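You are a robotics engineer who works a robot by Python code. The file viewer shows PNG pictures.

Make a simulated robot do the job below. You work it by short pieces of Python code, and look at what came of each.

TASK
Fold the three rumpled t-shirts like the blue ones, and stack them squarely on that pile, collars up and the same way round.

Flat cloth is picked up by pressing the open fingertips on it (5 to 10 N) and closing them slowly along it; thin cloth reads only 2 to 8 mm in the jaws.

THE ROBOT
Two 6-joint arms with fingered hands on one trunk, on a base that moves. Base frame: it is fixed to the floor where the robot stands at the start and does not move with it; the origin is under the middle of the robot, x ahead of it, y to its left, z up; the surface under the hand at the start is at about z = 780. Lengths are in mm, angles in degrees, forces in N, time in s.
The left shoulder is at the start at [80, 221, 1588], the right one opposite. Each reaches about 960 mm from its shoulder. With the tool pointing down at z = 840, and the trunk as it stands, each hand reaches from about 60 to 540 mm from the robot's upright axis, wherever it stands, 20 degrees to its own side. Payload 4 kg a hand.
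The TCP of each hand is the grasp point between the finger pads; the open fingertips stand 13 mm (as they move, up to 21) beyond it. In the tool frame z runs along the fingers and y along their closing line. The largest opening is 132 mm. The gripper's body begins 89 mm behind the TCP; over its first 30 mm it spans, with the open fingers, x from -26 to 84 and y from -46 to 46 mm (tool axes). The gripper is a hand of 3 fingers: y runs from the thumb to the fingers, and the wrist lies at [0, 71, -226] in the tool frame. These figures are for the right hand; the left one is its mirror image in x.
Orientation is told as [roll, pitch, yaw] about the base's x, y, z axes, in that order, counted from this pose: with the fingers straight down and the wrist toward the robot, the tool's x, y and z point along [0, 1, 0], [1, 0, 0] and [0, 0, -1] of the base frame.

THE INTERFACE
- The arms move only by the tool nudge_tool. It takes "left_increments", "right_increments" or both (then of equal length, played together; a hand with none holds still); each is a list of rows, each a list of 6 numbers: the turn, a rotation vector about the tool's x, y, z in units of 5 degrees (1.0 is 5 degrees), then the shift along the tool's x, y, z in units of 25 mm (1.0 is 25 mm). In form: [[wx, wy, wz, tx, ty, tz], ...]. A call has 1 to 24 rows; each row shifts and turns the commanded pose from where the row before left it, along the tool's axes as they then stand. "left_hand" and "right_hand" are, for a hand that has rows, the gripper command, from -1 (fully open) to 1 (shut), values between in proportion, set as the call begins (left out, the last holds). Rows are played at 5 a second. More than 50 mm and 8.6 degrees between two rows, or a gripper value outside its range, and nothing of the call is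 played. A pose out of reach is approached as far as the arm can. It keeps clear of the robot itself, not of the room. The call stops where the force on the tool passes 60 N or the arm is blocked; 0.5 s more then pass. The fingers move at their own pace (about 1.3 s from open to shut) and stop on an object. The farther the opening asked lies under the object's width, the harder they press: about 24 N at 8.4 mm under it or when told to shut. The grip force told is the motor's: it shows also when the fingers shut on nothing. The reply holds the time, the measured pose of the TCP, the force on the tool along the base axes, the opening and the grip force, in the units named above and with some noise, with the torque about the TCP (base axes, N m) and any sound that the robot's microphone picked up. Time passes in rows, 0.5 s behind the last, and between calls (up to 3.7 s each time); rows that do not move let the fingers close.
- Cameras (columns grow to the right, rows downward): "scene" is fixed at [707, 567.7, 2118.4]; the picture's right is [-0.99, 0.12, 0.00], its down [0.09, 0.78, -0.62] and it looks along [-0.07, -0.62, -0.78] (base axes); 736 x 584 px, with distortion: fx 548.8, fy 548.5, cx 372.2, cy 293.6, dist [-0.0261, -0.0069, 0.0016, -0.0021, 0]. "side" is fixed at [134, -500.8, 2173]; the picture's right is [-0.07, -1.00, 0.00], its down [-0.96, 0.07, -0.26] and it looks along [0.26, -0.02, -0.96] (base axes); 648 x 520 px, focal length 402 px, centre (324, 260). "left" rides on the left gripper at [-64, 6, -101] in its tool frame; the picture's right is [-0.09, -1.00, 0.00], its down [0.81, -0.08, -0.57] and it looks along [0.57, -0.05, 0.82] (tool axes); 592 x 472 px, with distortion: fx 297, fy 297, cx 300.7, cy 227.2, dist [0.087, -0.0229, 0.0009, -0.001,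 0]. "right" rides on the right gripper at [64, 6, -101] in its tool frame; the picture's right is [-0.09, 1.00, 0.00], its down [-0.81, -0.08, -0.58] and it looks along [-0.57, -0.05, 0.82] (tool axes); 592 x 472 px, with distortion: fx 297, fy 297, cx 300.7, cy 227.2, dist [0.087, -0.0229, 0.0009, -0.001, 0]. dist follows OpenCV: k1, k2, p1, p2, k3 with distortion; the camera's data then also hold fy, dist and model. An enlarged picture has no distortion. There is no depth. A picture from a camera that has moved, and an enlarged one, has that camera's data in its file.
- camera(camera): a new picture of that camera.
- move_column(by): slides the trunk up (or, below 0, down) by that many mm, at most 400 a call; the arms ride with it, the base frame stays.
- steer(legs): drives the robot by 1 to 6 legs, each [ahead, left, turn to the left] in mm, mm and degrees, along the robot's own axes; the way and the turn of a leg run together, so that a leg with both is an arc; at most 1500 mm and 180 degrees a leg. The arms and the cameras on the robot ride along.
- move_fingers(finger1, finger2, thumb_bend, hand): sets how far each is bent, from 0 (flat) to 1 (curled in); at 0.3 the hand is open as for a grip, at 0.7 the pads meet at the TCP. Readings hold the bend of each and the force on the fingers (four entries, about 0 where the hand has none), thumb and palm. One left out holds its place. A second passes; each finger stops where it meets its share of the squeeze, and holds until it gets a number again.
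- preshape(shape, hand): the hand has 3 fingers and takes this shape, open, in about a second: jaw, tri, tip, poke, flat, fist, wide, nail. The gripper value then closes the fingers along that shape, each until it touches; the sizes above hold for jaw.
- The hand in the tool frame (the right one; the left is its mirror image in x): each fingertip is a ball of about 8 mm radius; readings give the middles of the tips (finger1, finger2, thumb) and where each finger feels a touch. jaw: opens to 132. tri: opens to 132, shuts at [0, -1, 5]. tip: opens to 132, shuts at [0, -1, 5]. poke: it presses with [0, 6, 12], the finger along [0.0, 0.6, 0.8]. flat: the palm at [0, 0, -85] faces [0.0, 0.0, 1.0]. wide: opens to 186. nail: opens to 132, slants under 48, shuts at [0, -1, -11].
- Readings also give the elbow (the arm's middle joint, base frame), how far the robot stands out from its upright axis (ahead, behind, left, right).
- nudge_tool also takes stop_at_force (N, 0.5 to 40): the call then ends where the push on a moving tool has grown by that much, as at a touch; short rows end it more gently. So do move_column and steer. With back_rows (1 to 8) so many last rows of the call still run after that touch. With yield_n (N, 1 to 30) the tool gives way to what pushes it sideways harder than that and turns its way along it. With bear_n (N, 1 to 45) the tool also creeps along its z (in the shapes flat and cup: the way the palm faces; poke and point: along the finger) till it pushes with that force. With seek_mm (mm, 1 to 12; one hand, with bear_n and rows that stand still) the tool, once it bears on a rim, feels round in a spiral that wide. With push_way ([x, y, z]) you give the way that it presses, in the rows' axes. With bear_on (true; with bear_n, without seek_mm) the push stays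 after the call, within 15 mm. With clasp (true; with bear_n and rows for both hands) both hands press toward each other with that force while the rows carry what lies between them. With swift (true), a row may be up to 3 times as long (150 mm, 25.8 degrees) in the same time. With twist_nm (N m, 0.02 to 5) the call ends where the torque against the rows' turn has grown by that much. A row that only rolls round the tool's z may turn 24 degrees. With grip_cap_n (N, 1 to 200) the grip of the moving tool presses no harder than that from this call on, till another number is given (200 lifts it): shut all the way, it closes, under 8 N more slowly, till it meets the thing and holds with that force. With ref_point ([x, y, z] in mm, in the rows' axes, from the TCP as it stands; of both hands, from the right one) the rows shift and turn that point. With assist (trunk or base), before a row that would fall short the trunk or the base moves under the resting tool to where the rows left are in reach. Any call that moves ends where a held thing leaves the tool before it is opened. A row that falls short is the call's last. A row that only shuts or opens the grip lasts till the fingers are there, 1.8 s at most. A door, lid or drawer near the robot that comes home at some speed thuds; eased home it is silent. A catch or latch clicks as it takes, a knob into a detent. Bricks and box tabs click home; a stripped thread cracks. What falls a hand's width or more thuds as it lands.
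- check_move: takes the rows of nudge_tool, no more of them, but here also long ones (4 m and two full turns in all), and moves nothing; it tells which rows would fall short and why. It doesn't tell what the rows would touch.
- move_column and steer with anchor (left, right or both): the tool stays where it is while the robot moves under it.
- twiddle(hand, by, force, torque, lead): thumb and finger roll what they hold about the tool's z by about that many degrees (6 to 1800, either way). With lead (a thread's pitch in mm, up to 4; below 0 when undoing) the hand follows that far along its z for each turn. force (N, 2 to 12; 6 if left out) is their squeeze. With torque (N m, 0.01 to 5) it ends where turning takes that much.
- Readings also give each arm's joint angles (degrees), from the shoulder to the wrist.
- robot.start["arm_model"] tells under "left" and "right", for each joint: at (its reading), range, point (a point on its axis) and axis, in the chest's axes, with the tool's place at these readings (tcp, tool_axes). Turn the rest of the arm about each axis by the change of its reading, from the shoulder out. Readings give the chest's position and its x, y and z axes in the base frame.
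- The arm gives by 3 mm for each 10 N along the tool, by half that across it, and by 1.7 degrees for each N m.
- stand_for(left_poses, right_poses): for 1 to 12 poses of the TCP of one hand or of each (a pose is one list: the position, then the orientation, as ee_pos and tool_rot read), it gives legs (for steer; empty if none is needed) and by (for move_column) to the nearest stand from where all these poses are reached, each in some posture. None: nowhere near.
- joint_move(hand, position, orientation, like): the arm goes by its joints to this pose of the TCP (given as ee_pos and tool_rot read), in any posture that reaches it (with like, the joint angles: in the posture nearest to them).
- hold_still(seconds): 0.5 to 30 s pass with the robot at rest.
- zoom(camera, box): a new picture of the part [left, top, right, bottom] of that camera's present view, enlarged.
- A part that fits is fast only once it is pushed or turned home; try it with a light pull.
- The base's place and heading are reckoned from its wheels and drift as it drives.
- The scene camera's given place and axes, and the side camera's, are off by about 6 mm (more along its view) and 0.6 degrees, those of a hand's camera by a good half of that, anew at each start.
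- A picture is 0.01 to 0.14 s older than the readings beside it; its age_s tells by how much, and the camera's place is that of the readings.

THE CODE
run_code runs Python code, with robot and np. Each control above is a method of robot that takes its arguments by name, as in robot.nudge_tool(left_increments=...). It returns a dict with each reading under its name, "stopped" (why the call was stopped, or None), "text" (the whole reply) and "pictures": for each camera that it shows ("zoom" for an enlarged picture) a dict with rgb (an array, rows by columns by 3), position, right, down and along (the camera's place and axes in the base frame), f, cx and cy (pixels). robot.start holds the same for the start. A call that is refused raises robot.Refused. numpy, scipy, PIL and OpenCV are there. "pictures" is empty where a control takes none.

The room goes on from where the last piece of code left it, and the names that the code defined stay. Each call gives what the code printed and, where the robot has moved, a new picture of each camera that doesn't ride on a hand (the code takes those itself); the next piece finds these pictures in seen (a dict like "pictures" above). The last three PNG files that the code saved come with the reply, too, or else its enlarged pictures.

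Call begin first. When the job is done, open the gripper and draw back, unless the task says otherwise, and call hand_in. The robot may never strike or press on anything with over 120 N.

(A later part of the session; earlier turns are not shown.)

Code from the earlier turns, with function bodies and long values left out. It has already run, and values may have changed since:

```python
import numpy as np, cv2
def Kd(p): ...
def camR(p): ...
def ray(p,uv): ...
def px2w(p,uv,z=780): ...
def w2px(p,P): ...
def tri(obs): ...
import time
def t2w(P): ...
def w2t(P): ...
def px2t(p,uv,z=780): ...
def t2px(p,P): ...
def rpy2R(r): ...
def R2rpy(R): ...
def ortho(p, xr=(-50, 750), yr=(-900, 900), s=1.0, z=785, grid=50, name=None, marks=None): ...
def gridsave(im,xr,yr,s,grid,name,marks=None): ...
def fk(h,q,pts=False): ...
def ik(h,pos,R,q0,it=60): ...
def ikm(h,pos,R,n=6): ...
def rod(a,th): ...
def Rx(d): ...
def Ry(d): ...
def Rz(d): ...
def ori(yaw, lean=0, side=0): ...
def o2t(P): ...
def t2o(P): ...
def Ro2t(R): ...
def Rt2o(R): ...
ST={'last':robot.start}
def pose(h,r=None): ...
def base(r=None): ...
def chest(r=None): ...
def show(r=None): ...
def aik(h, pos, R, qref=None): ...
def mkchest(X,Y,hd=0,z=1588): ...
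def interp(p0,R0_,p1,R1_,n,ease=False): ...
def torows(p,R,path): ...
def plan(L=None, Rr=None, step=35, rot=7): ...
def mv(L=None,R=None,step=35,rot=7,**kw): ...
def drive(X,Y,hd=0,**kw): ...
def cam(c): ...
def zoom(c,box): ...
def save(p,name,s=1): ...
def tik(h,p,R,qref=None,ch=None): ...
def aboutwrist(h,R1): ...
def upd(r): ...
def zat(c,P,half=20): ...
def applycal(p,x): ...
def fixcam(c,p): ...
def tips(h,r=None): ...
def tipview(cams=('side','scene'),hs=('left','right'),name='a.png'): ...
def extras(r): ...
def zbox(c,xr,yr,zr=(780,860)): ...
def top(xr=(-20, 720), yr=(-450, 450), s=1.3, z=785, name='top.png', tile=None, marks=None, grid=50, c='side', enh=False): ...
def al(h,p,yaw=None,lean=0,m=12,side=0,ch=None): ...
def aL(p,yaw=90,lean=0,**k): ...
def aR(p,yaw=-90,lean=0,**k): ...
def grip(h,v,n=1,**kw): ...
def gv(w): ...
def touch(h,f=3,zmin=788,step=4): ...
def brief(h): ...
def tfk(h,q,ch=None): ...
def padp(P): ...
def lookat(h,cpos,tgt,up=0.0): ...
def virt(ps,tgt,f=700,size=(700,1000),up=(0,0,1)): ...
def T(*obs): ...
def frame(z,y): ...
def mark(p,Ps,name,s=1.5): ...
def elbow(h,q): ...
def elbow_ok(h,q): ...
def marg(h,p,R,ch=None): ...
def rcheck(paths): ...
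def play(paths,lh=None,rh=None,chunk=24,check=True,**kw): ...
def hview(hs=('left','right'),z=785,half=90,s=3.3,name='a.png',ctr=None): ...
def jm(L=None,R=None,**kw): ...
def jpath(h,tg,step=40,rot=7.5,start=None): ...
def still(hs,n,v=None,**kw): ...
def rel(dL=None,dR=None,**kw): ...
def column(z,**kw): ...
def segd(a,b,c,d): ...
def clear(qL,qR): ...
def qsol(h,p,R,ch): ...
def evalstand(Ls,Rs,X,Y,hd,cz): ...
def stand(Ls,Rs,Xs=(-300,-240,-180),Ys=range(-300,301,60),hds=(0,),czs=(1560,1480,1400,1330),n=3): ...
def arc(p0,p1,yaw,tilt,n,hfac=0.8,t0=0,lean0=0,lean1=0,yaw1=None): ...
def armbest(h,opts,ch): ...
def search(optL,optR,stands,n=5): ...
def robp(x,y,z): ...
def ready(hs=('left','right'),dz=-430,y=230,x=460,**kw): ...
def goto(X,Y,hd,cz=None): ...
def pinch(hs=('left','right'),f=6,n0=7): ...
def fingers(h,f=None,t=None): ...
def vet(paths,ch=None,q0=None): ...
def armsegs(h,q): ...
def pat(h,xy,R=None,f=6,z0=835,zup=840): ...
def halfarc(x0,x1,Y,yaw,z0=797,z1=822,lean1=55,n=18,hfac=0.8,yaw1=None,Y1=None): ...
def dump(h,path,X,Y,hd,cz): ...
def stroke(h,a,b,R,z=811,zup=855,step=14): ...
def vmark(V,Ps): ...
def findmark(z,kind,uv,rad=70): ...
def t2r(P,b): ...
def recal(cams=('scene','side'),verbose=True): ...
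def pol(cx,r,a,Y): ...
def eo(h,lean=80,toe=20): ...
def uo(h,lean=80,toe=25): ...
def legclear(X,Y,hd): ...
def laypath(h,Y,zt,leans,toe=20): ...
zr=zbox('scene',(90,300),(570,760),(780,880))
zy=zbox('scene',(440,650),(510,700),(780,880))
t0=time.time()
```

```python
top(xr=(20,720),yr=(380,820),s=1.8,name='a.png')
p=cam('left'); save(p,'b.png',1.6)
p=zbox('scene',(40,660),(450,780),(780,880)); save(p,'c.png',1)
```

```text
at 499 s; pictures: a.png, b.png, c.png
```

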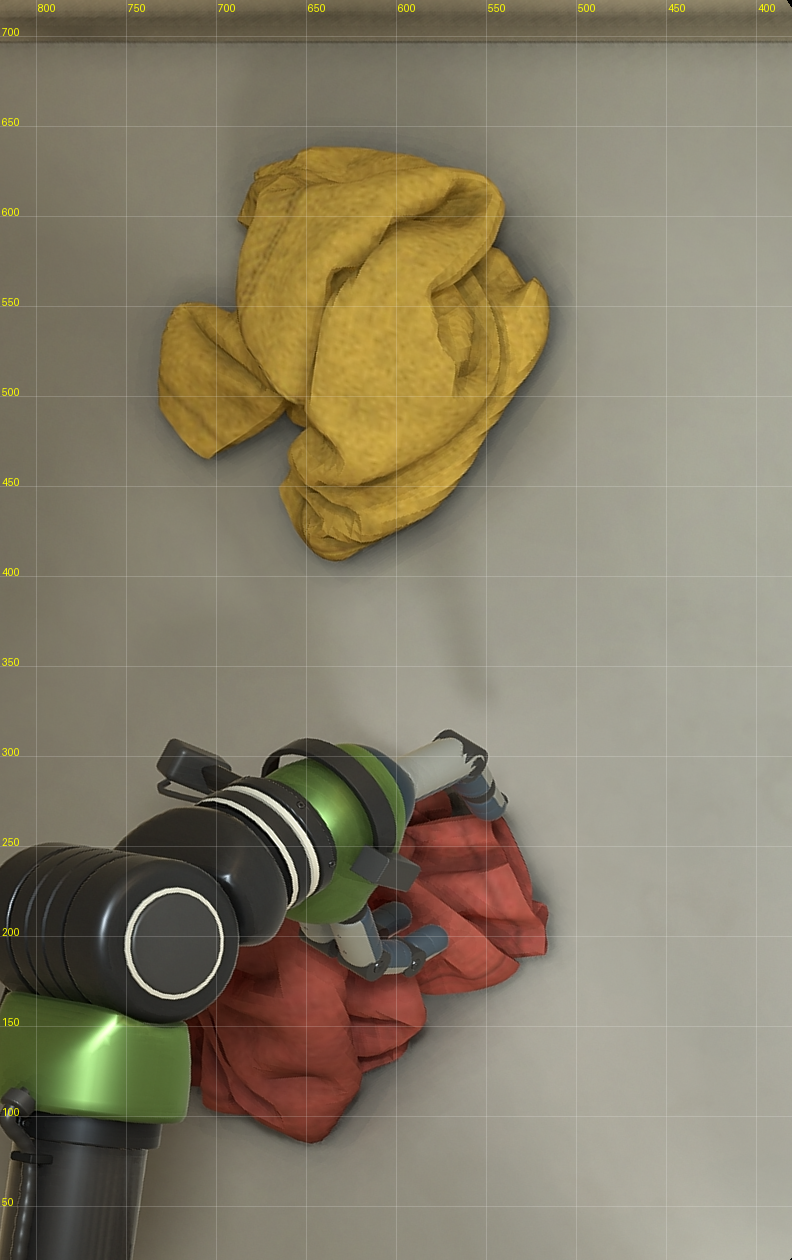

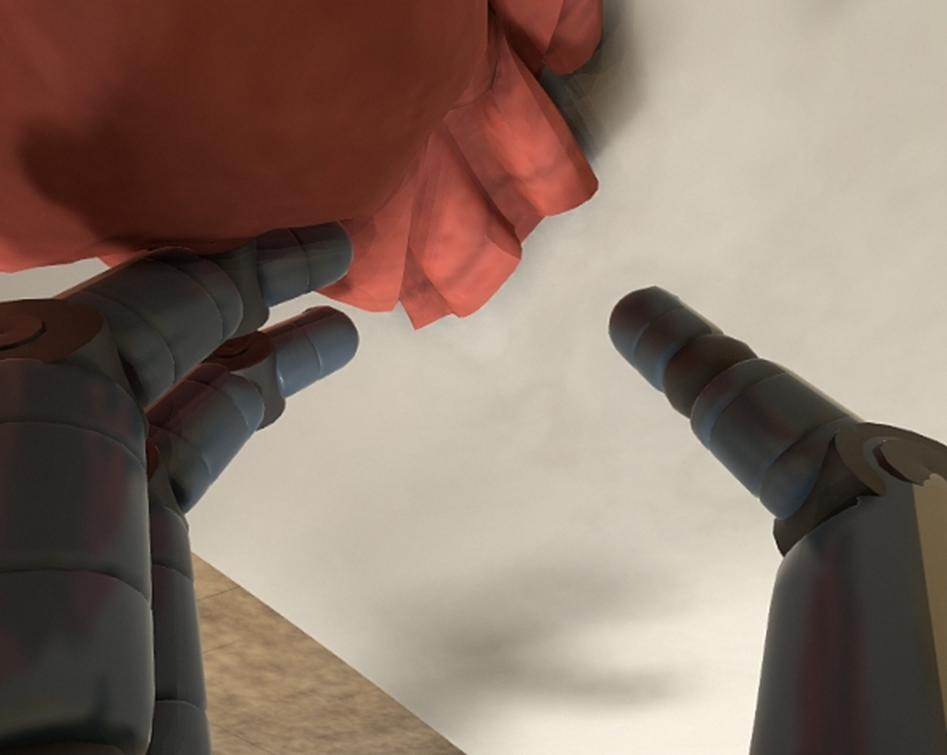

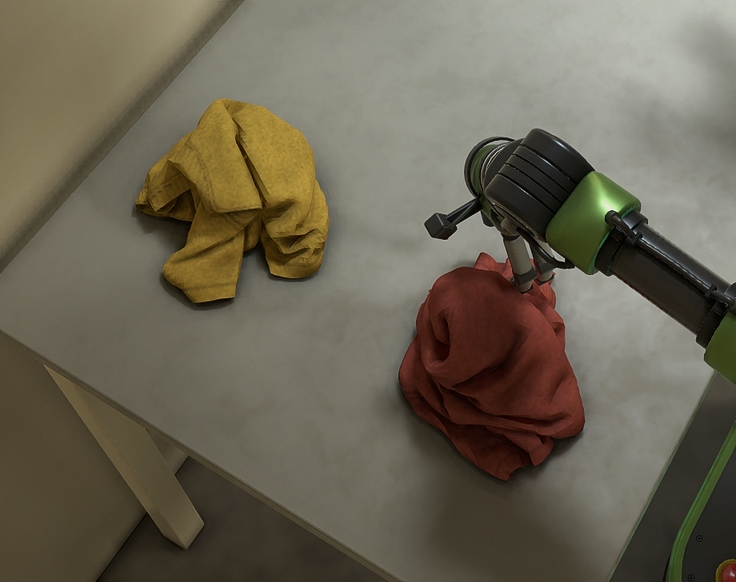

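```python
hview(hs=('left',),z=788,half=80,s=5,name='a.png')
p=zoom('left',[180,0,400,220]); save(p,'b.png',1.6)
top(xr=(150,300),yr=(490,620),s=6,name='c.png',grid=10,enh=True)
print(tips('left'))
```

```text
[[199.15444327 570.24911734 844.79798934]
 [187.41945384 548.85049439 844.99536862]
 [259.86028789 520.55036808 845.2927134 ]]
at 499 s; pictures: a.png, b.png, c.png
```

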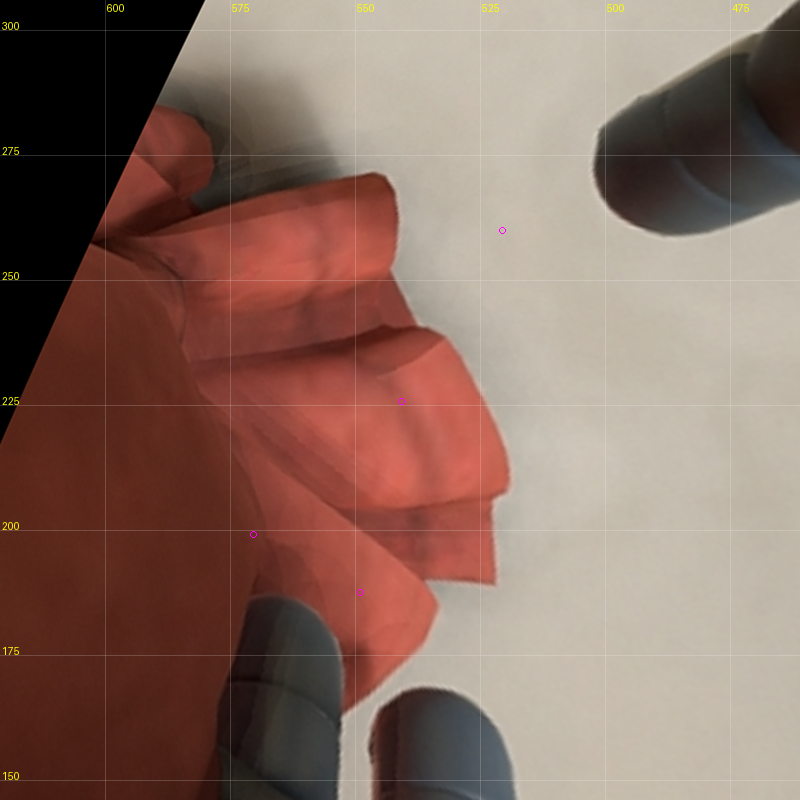

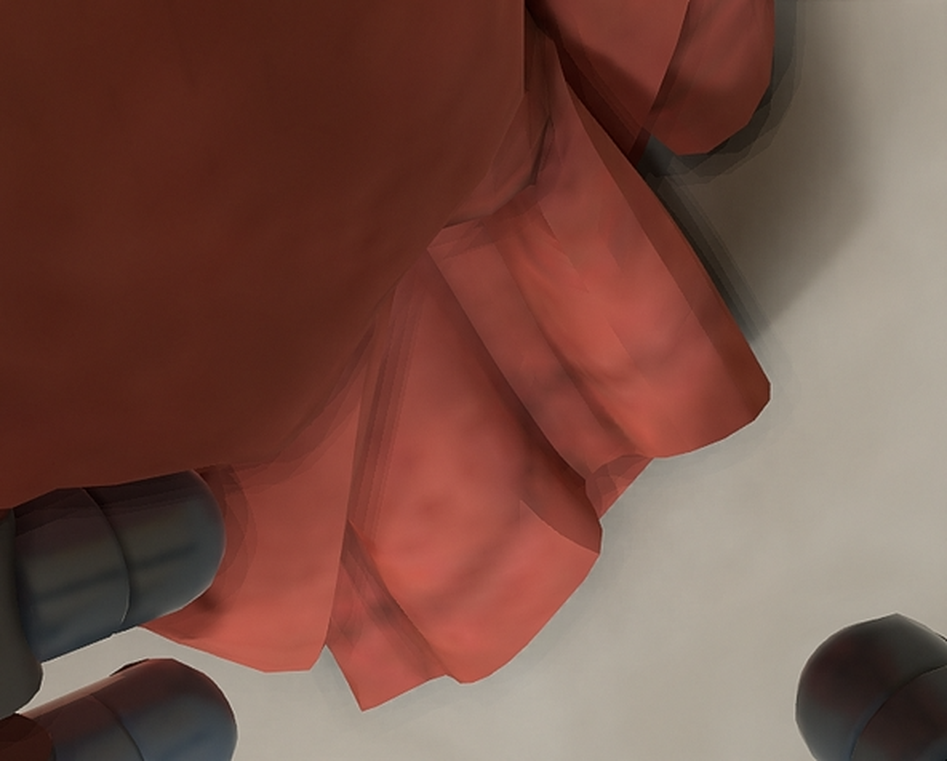

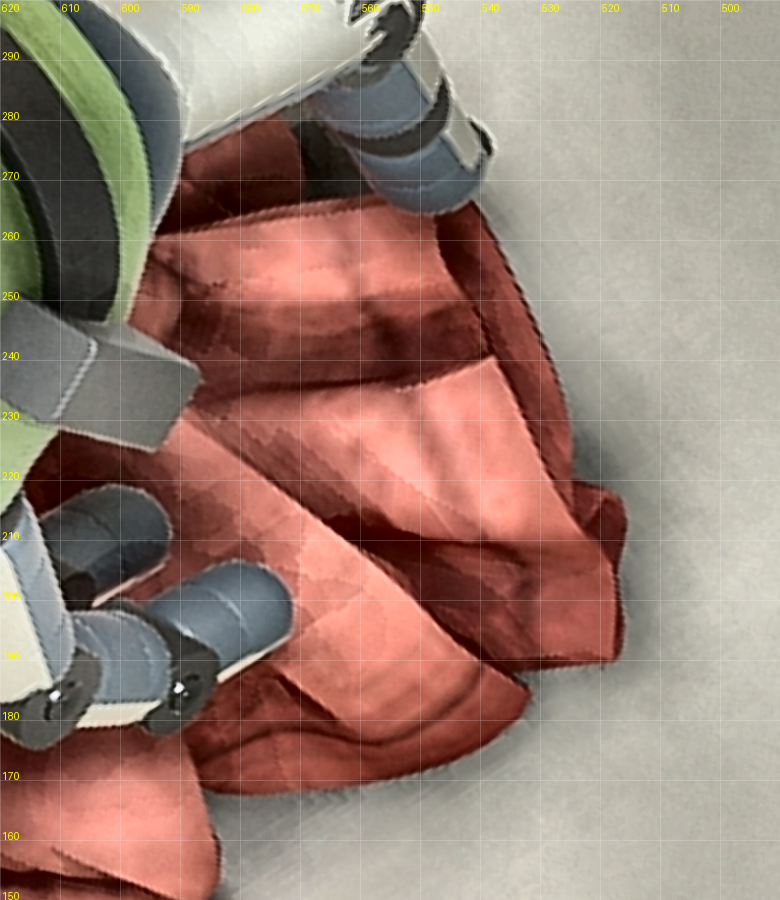

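```python
mv(L=[((225,541,830),ori(160))],lh=gv(40))
mv(L=[((225,541,804),ori(160))],step=12)
show()
pinch(('left',))
show()
rel(dL=(0,-20,70))
show()
p=cam('left'); save(p,'b.png',1.6)
```

```text
t=501.4 stopped: None base [-2.410e+02  4.027e+02  4.000e-01] chestz 1479.8
  left [225.6 541.7 804.5] rpy [ -0.   0. 160.] F [ 0.1 -0.2  0.8] w 41.4 g 0.0 q [-10  -8  92   9 -45 165]
  right [ 220.9  175.1 1048.7] rpy [  34.    8. -102.] F [-0.2  0.9 -0.7] w 70.6 g 0.1 q [ 18 -18 133  50 -85  84]
    left t 503.0 [225.4 542.7 803. ] F [ 0.5 -0.6  5.4] w 41.0 g 0.1 [0.0, 0.0, 0.1, 0.1, 0.1, 0.1]
    left t 506.0 [224.5 541.  799.7] F [0.5 0.7 4.6] w 0.0 g 11.9 [0.0, 0.0, 0.0, 0.1, 0.0, 0.0]
t=506.0 stopped: None base [-2.409e+02  4.026e+02  4.000e-01] chestz 1479.8
  left [224.5 541.  799.7] rpy [ -0.  -0. 160.] F [0.5 0.7 4.6] w 0.0 g 11.9 q [-11  -7  91   9 -44 166]
  right [ 220.6  175.  1048.9] rpy [  34.    8. -102.] F [ 1.1  0.5 -0.2] w 70.6 g 0.0 q [ 18 -18 133  50 -85  84]
t=507.1 stopped: None base [-2.410e+02  4.027e+02  4.000e-01] chestz 1479.7
  left [224.1 521.9 866.2] rpy [  0.  -0. 160.] F [ 0.4 -0.2 -0.1] w 0.0 g 12.0 q [-14  -8 103   5 -55 172]
  right [ 221.   175.  1048.7] rpy [  34.    8. -102.] F [-0.1 -0.1 -0.3] w 70.6 g 0.0 q [ 18 -18 133  50 -85  84]
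at 508 s; pictures: scene, side, b.png
```

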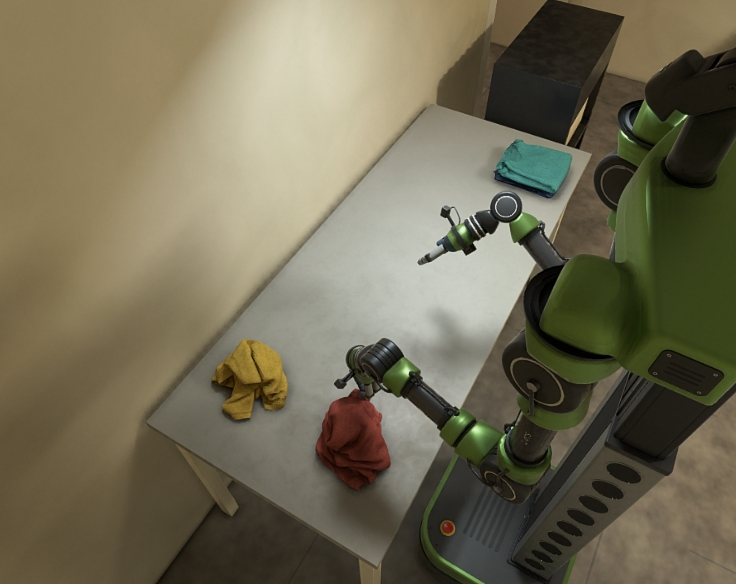

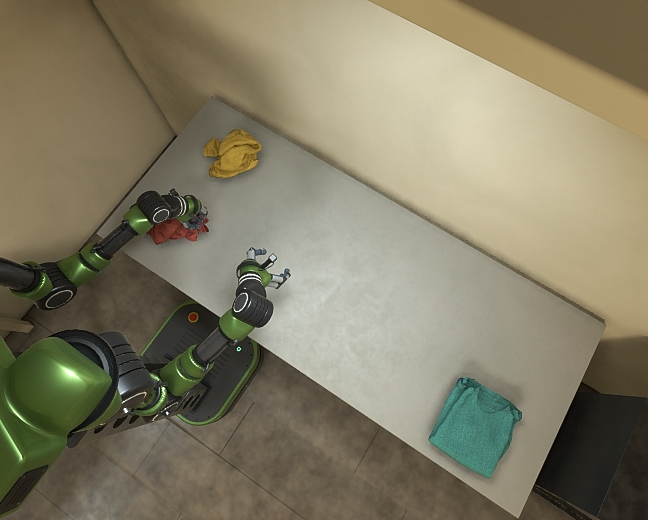

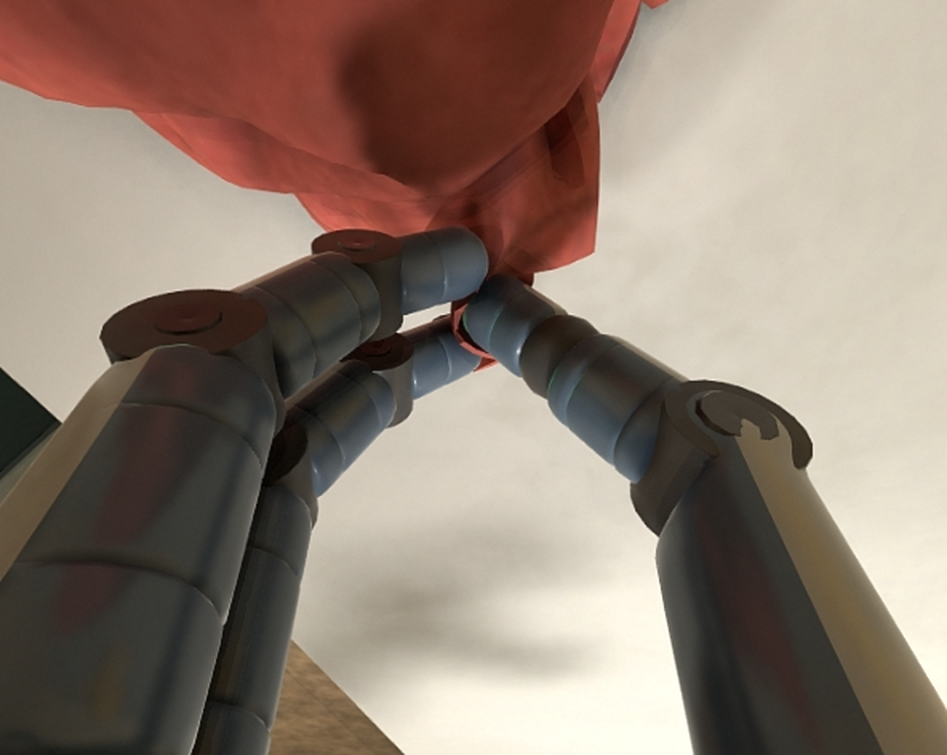

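```python
mv(L=[((240,530,960),ori(125,10)),((265,545,1100),ori(95,40)),((280,550,1220),ori(90,60))],grip_cap_n=24)
show()
column(1588)
mv(L=[((290,550,1450),ori(90,85))])
show()
```

```text
t=516.4 stopped: None base [-2.410e+02  4.027e+02  4.000e-01] chestz 1479.7
  left [ 282.   550.2 1220.4] rpy [-60.   0.  90.] F [-0.4 -0.7 -0.1] w 0.0 g 24.7 q [ -1  -7 145  40 -81  83]
  right [ 220.9  175.2 1048.7] rpy [  34.    8. -102.] F [ 0.4  0.1 -0.4] w 70.6 g 0.1 q [ 18 -18 133  50 -85  84]
VET left row 1 limit [ 286.  549. 1388.] [ -1.  -6.   0. 148.  41. -75.  78.]
Traceback (most recent call last):
  File "code120", line 4, in <module>
    mv(L=[((290,550,1450),ori(90,85))])
    ~~^^^^^^^^^^^^^^^^^^^^^^^^^^^^^^^^^
  File "code32", line 39, in play
    if check and not (vet(paths) and rcheck(paths)): raise Exception('vet failed')
                                                     ^^^^^^^^^^^^^^^^^^^^^^^^^^^^^
Exception: vet failed
at 519 s; pictures: scene, side
```

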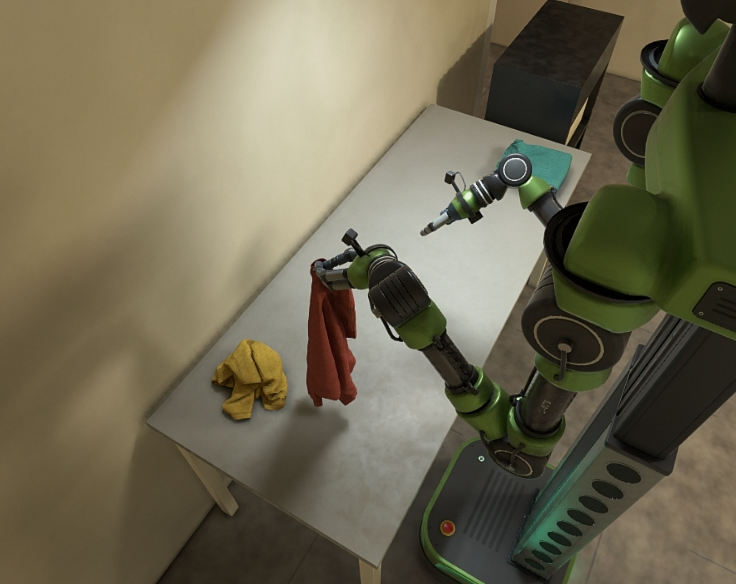

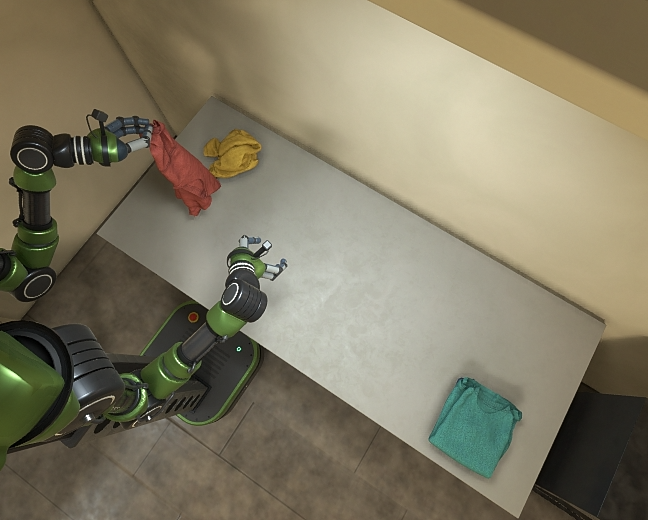

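```python
goto(-241,-60,0)
recal()
show()
pL,_=pose('left')
a=zbox('scene',(pL[0]-120,pL[0]+120),(pL[1]-120,pL[1]+120),(780,1350)); save(a,'a.png',1.5)
b=zbox('side',(pL[0]-120,pL[0]+120),(pL[1]-120,pL[1]+120),(780,1350)); save(b,'b.png',1.5)
```

```text
recal ['red', 'led'] [-12.37  -0.69  -0.38]
t=524.2 stopped: None base [-249.1  -66.9    0.6] chestz 1587.8
  left [ 270.9   79.8 1328.7] rpy [-60.   0.  90.] F [ 0.3 -0.4 -0.4] w 0.0 g 23.9 q [ -1  -7 145  40 -81  83]
  right [ 210.7 -294.8 1156.6] rpy [  34.    8. -102.] F [ 0.3 -0.7  0.2] w 70.6 g 0.1 q [ 18 -18 133  50 -85  84]
at 526 s; pictures: scene, side, a.png, b.png
```

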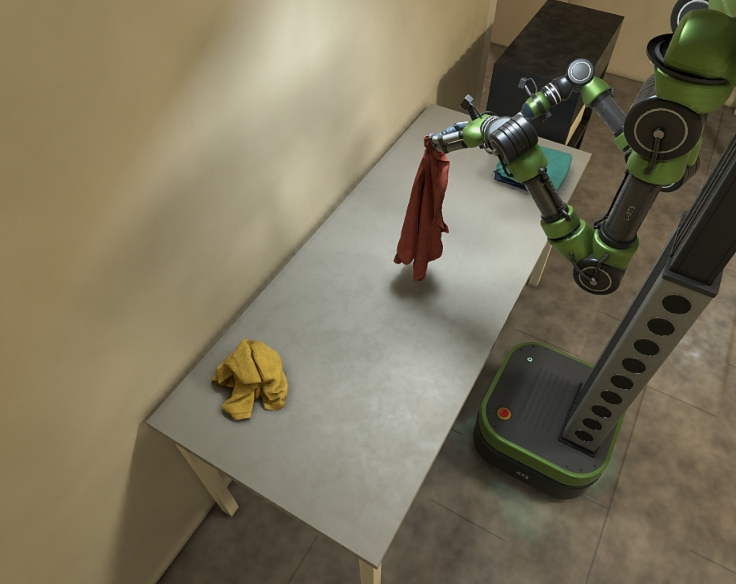

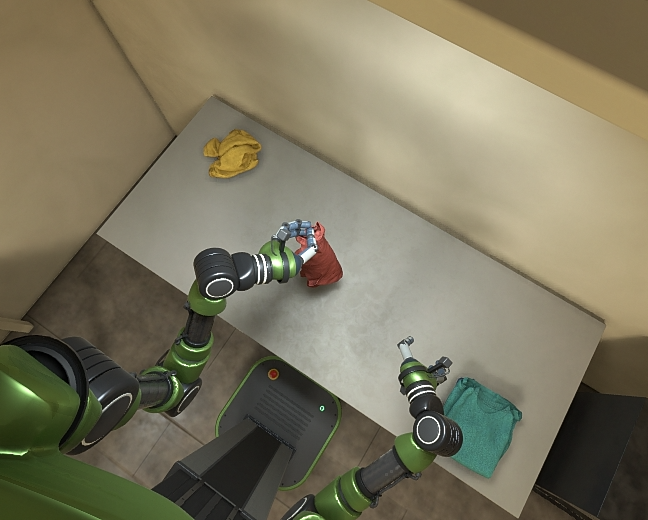

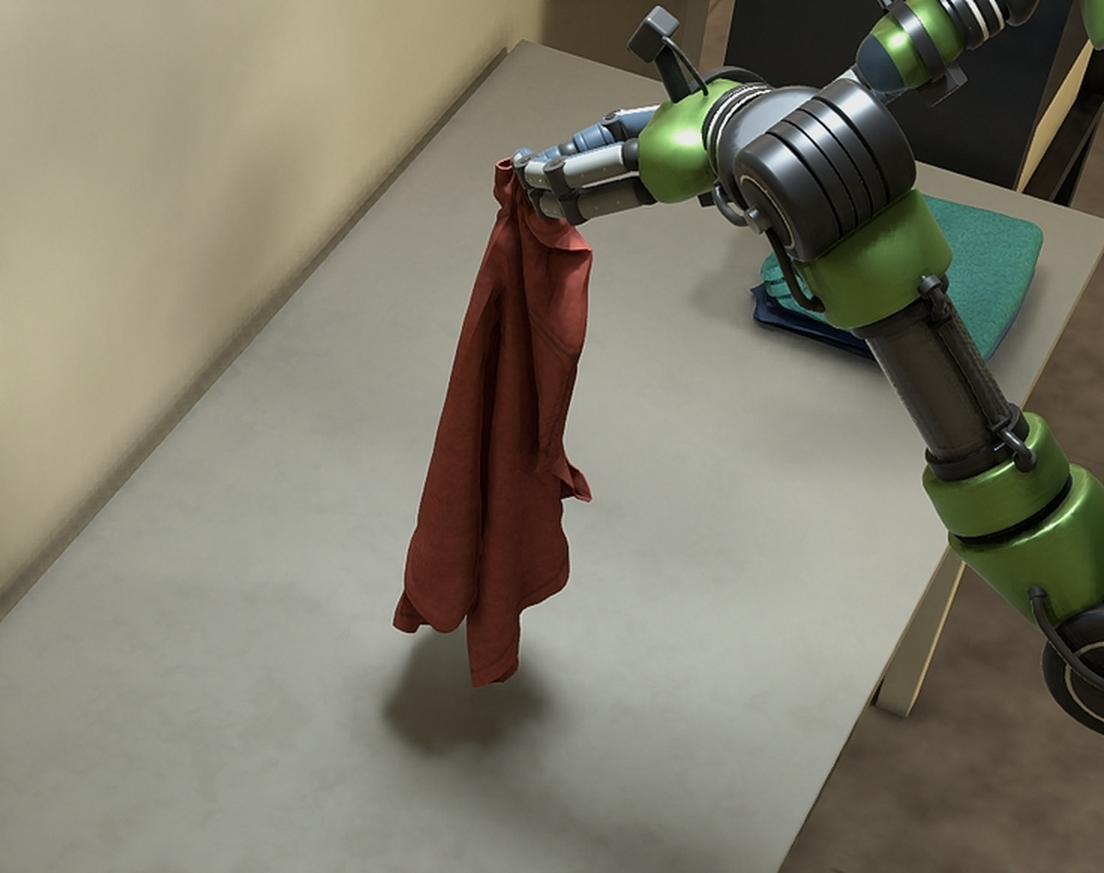

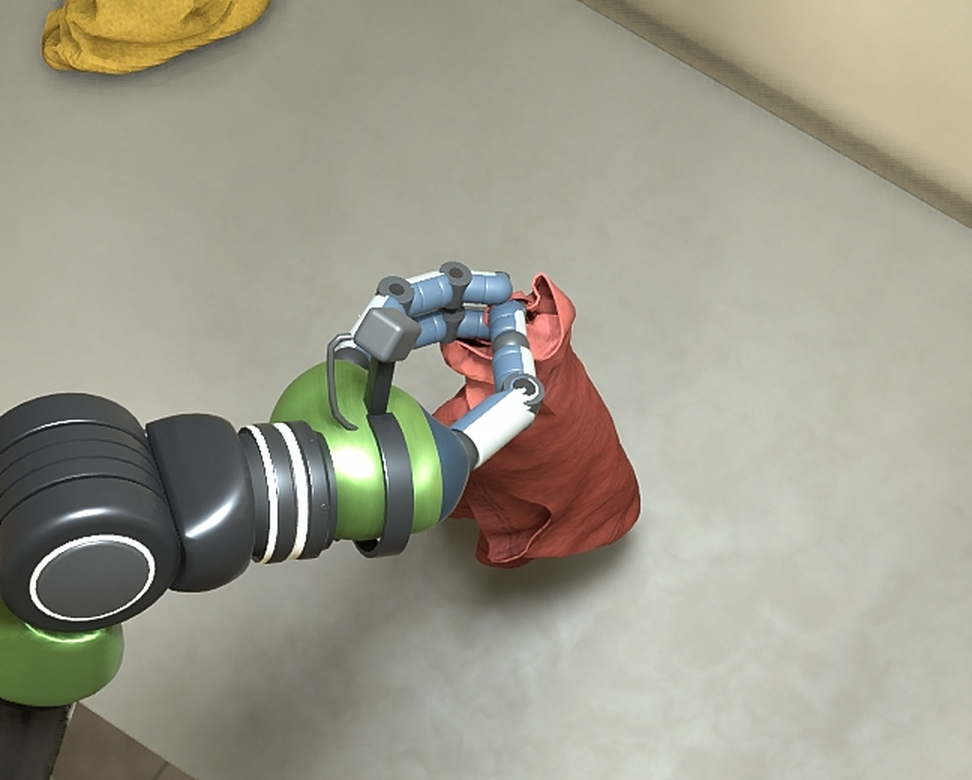

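```python
mv(L=[((380,80,1420),ori(90,82))])
show()
import inspect
r=lookat('right',(250,-280,1120),(380,80,1100))
print(r)
```

```text
t=529.2 stopped: None base [-249.1  -66.8    0.6] chestz 1587.8
  left [ 379.    79.9 1417.6] rpy [-82.   0.  90.] F [-0.1 -0.2 -1.5] w 0.0 g 23.7 q [ -1   6 134  44 -65  68]
  right [ 209.2 -294.5 1156.1] rpy [  34.    8. -102.] F [0.1 0.5 1.2] w 70.6 g 0.1 q [ 18 -18 133  50 -85  84]
(array([ 294.06979671, -169.10489755, 1110.34964918]), array([[ 0.38690186, -0.66174046,  0.64218884],
       [-0.7744365 ,  0.14485683,  0.61584463],
       [-0.50055475, -0.73560591, -0.45643059]]))
at 529 s; pictures: scene, side
```

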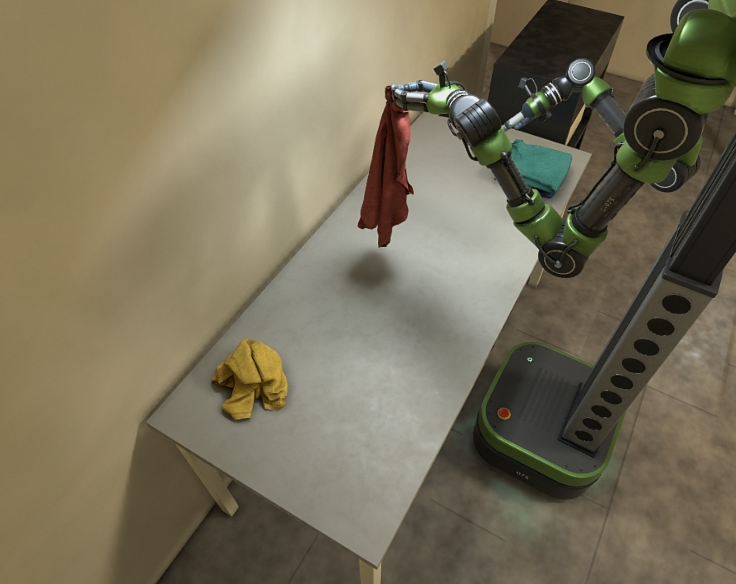

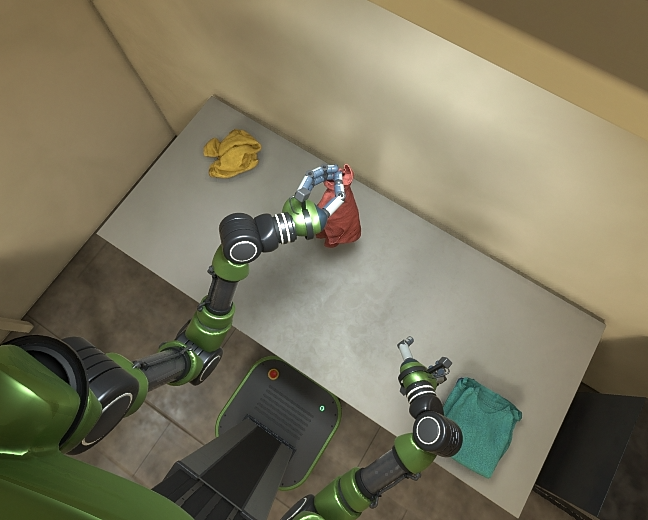

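```python
r=lookat('right',np.array((220,-260,1150.)),(380,80,1130))
jm(R=r,rh=-1)
pr1=cam('right')
V1=virt([pr1],(380,80,1130),f=620,size=(600,1050))
save(V1,'a.png',1)
ps1=zbox('scene',(290,470),(-10,170),(860,1430)); save(ps1,'b.png',1.6)
```

```text
at 535 s; pictures: scene, side, a.png, b.png
```

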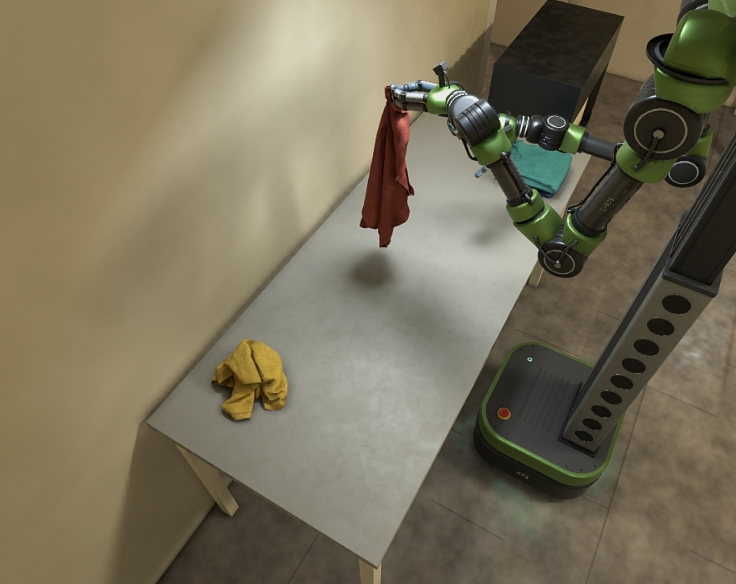

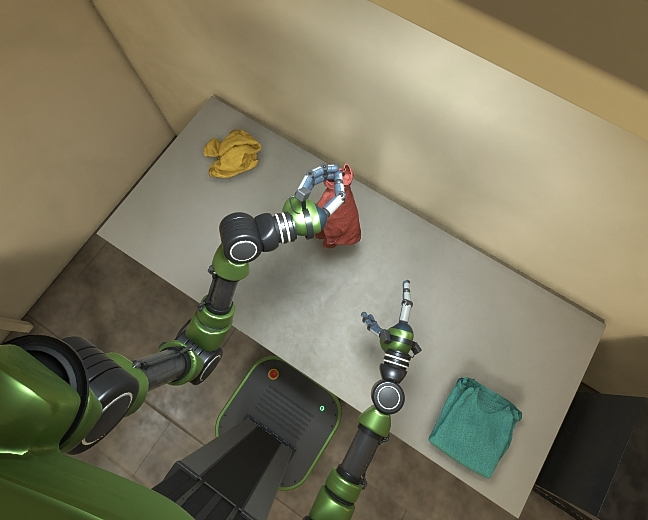

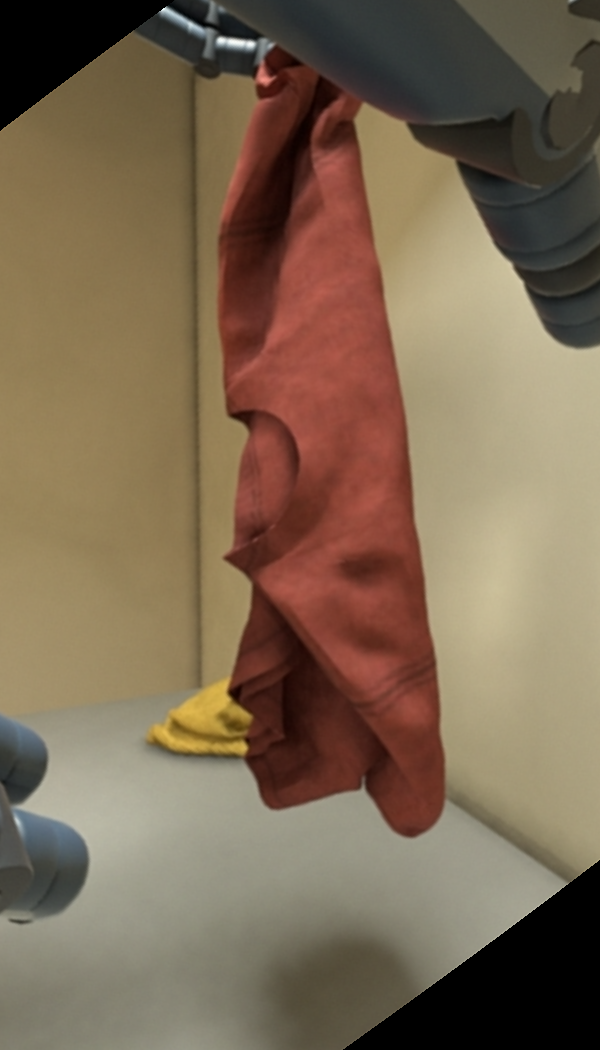

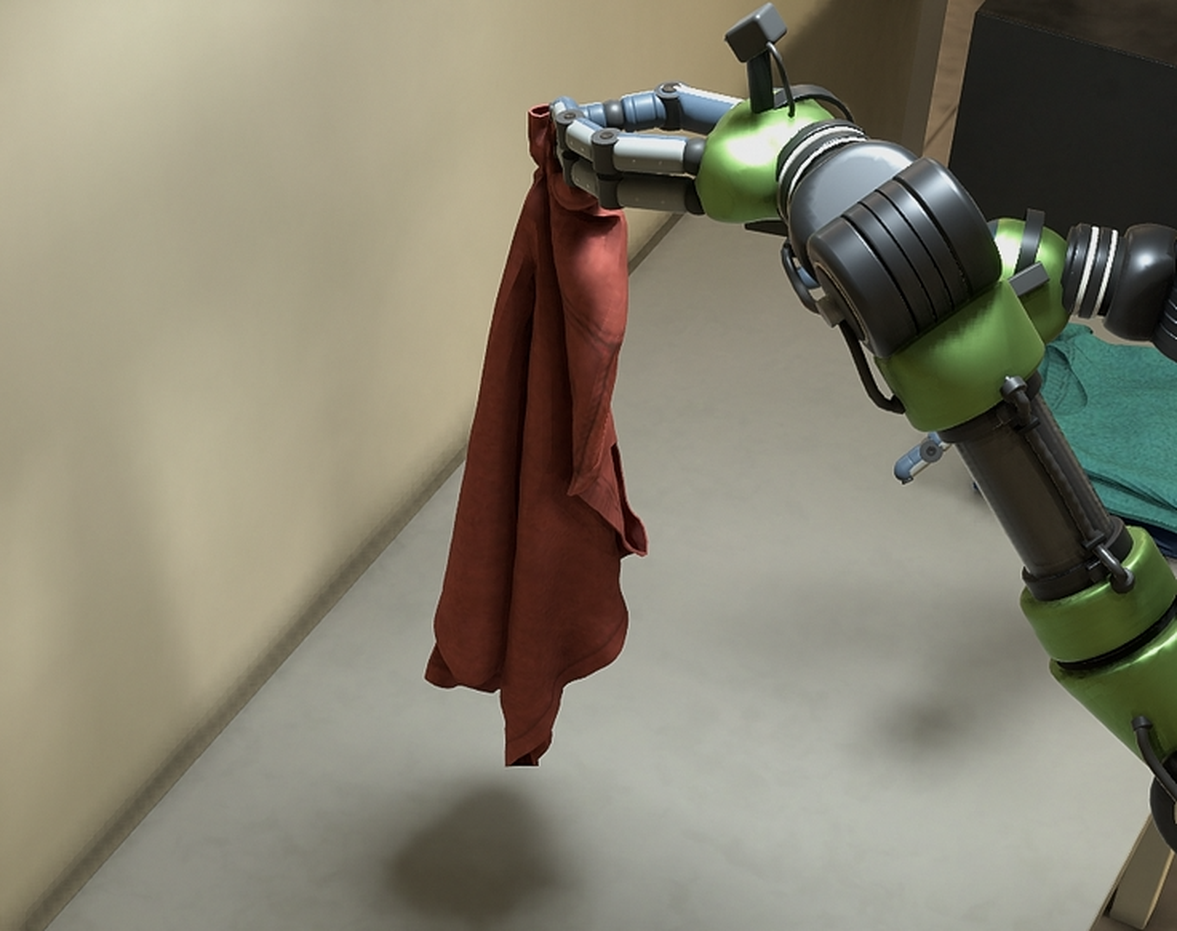

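```python
ps2=zoom('scene',[340,170,435,255]); save(ps2,'a.png',1.5)
pd2=zoom('side',[305,180,385,260]); save(pd2,'b.png',1.5)
uv=t2px(pr1,np.array([[380,80,960.]]))[0]; print(uv)
pz=zoom('right',[int(uv[0]-110),int(uv[1]-110),int(uv[0]+110),int(uv[1]+110)])
V2=virt([pz],(380,80,980),f=1300,size=(800,900)); save(V2,'c.png',1)
```

```text
383.08788201329793
Traceback (most recent call last):
  File "code124", line 4, in <module>
    pz=zoom('right',[int(uv[0]-110),int(uv[1]-110),int(uv[0]+110),int(uv[1]+110)])
                         ~~^^^
IndexError: invalid index to scalar variable.
at 535 s; pictures: a.png, b.png
```

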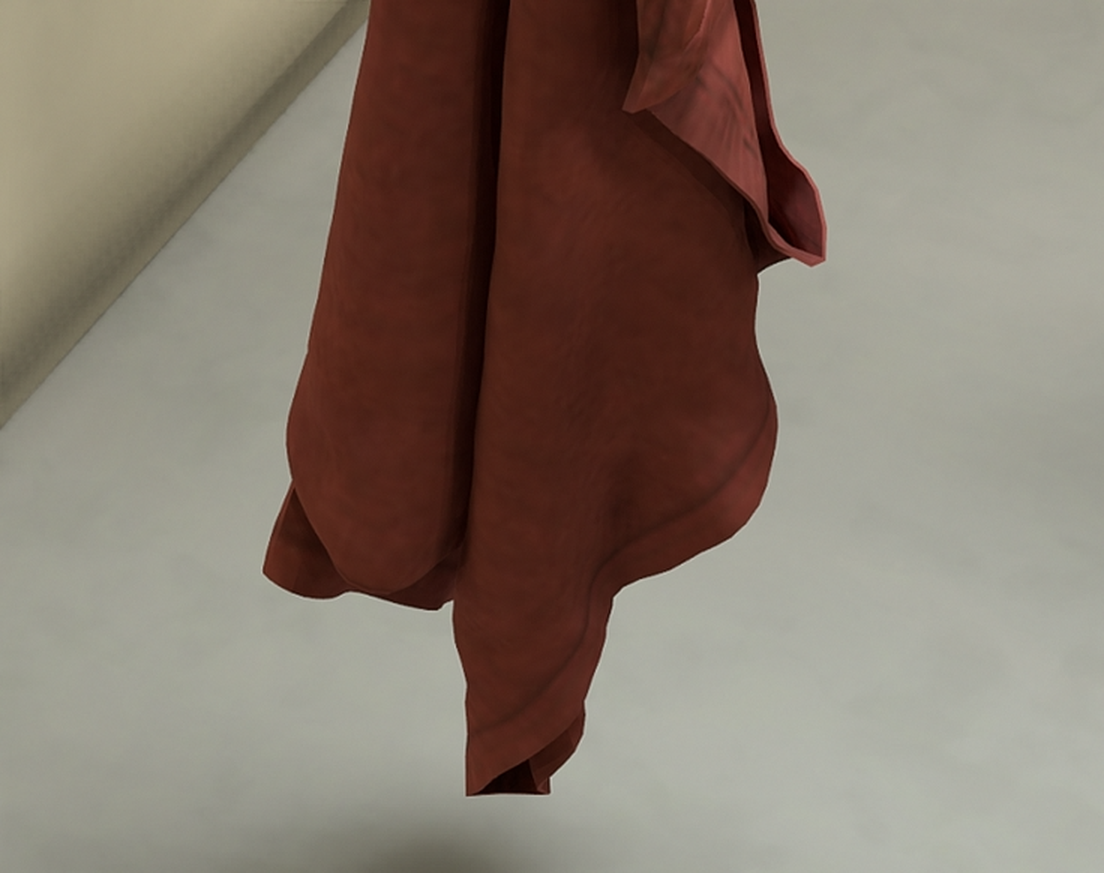

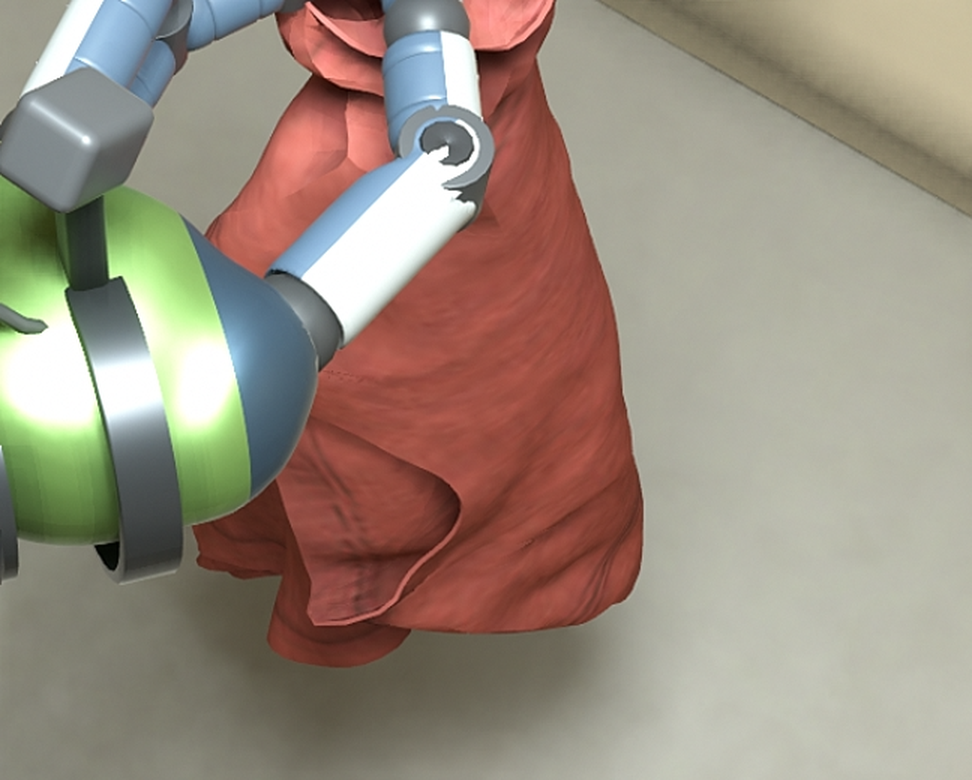

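```python
uv=t2px(pr1,np.array([380,80,960.])); print(uv)
pz=zoom('right',[int(uv[0]-100),int(uv[1]-100),int(uv[0]+100),int(uv[1]+100)])
V2=virt([pz],(380,80,980),f=1300,size=(800,900)); save(V2,'c.png',1)
```

```text
[383.08788201 118.5087179 ]
at 535 s; pictures: c.png
```

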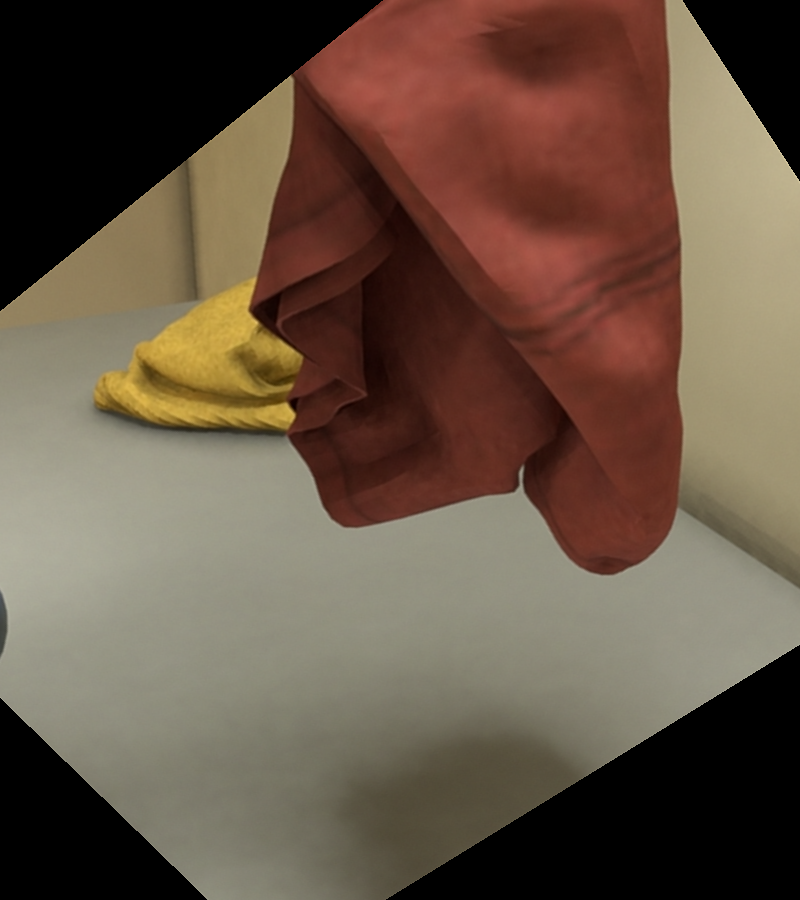

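```python
for uvs in [(560,627),(575,625),(590,620)]:
    print(T((V2,(515,338)),(pd2,(uvs[0]/1.5,uvs[1]/1.5))))
print('collar tip low',T((V1,(225,556)),(pd2,(310/1.5,625/1.5)),(ps2,(822/1.5,260/1.5))))
print('sleeve bottom',T((V2,(610,572)),(ps2,(400/1.5,605/1.5))))
print('seam other end',T((V2,(680,245)),(pd2,(640/1.5,510/1.5))))
print('hem B',T((V2,(345,525)),(ps2,(548/1.5,793/1.5))), T((V2,(515,490)),(ps2,(468/1.5,795/1.5))))
```

```text
[ 389.   15. 1039.] [5.9 5.9]
[ 388.5646186    14.57808082 1038.51979466]
[ 389.   12. 1040.] [8. 8.]
[ 389.22321708   11.77472653 1039.79995422]
[ 391.   10. 1041.] [10.3 10.3]
[ 390.51582148    9.58855318 1040.86434457]
[ 331.   64. 1117.] [4.4 1.4 3.1]
collar tip low [ 331.12316522   64.24695179 1116.7518031 ]
[459.  66. 926.] [4.5 4.5]
sleeve bottom [458.70524492  66.16205896 926.39195934]
[ 431.   10. 1059.] [1.9 1.9]
seam other end [ 430.7993293    10.21971929 1058.50429513]
[380. 119. 937.] [3.4 3.4]
[425. 112. 931.] [18.2 18.2]
hem B [379.83965029 118.67452481 936.92542769] [425.41711807 112.43105224 930.57684931]
at 535 s; pictures: none, as the robot has not moved
```

```python
Rg=ori(-90,80)
jm(R=((300,-30,1035),Rg),rh=gv(56))
mv(R=[((345,12,1040),Rg)])
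show()
pr=cam('right'); save(pr,'a.png',1.6)
pd3=zoom('side',[305,180,395,270]); save(pd3,'b.png',1.5)
```

```text
t=540.2 stopped: None base [-249.1  -66.8    0.6] chestz 1586.8
  left [ 380.6   80.8 1419.1] rpy [-82.   0.  90.] F [-0.6  0.4 -0.9] w 0.0 g 23.8 q [ -1   6 134  44 -65  68]
  right [ 345.3   12.4 1040.4] rpy [ 80.   0. -90.] F [-0.7 -0.1  0.5] w 56.1 g 0.0 q [-38   2  71 166 -10 -70]
at 541 s; pictures: scene, side, a.png, b.png
```

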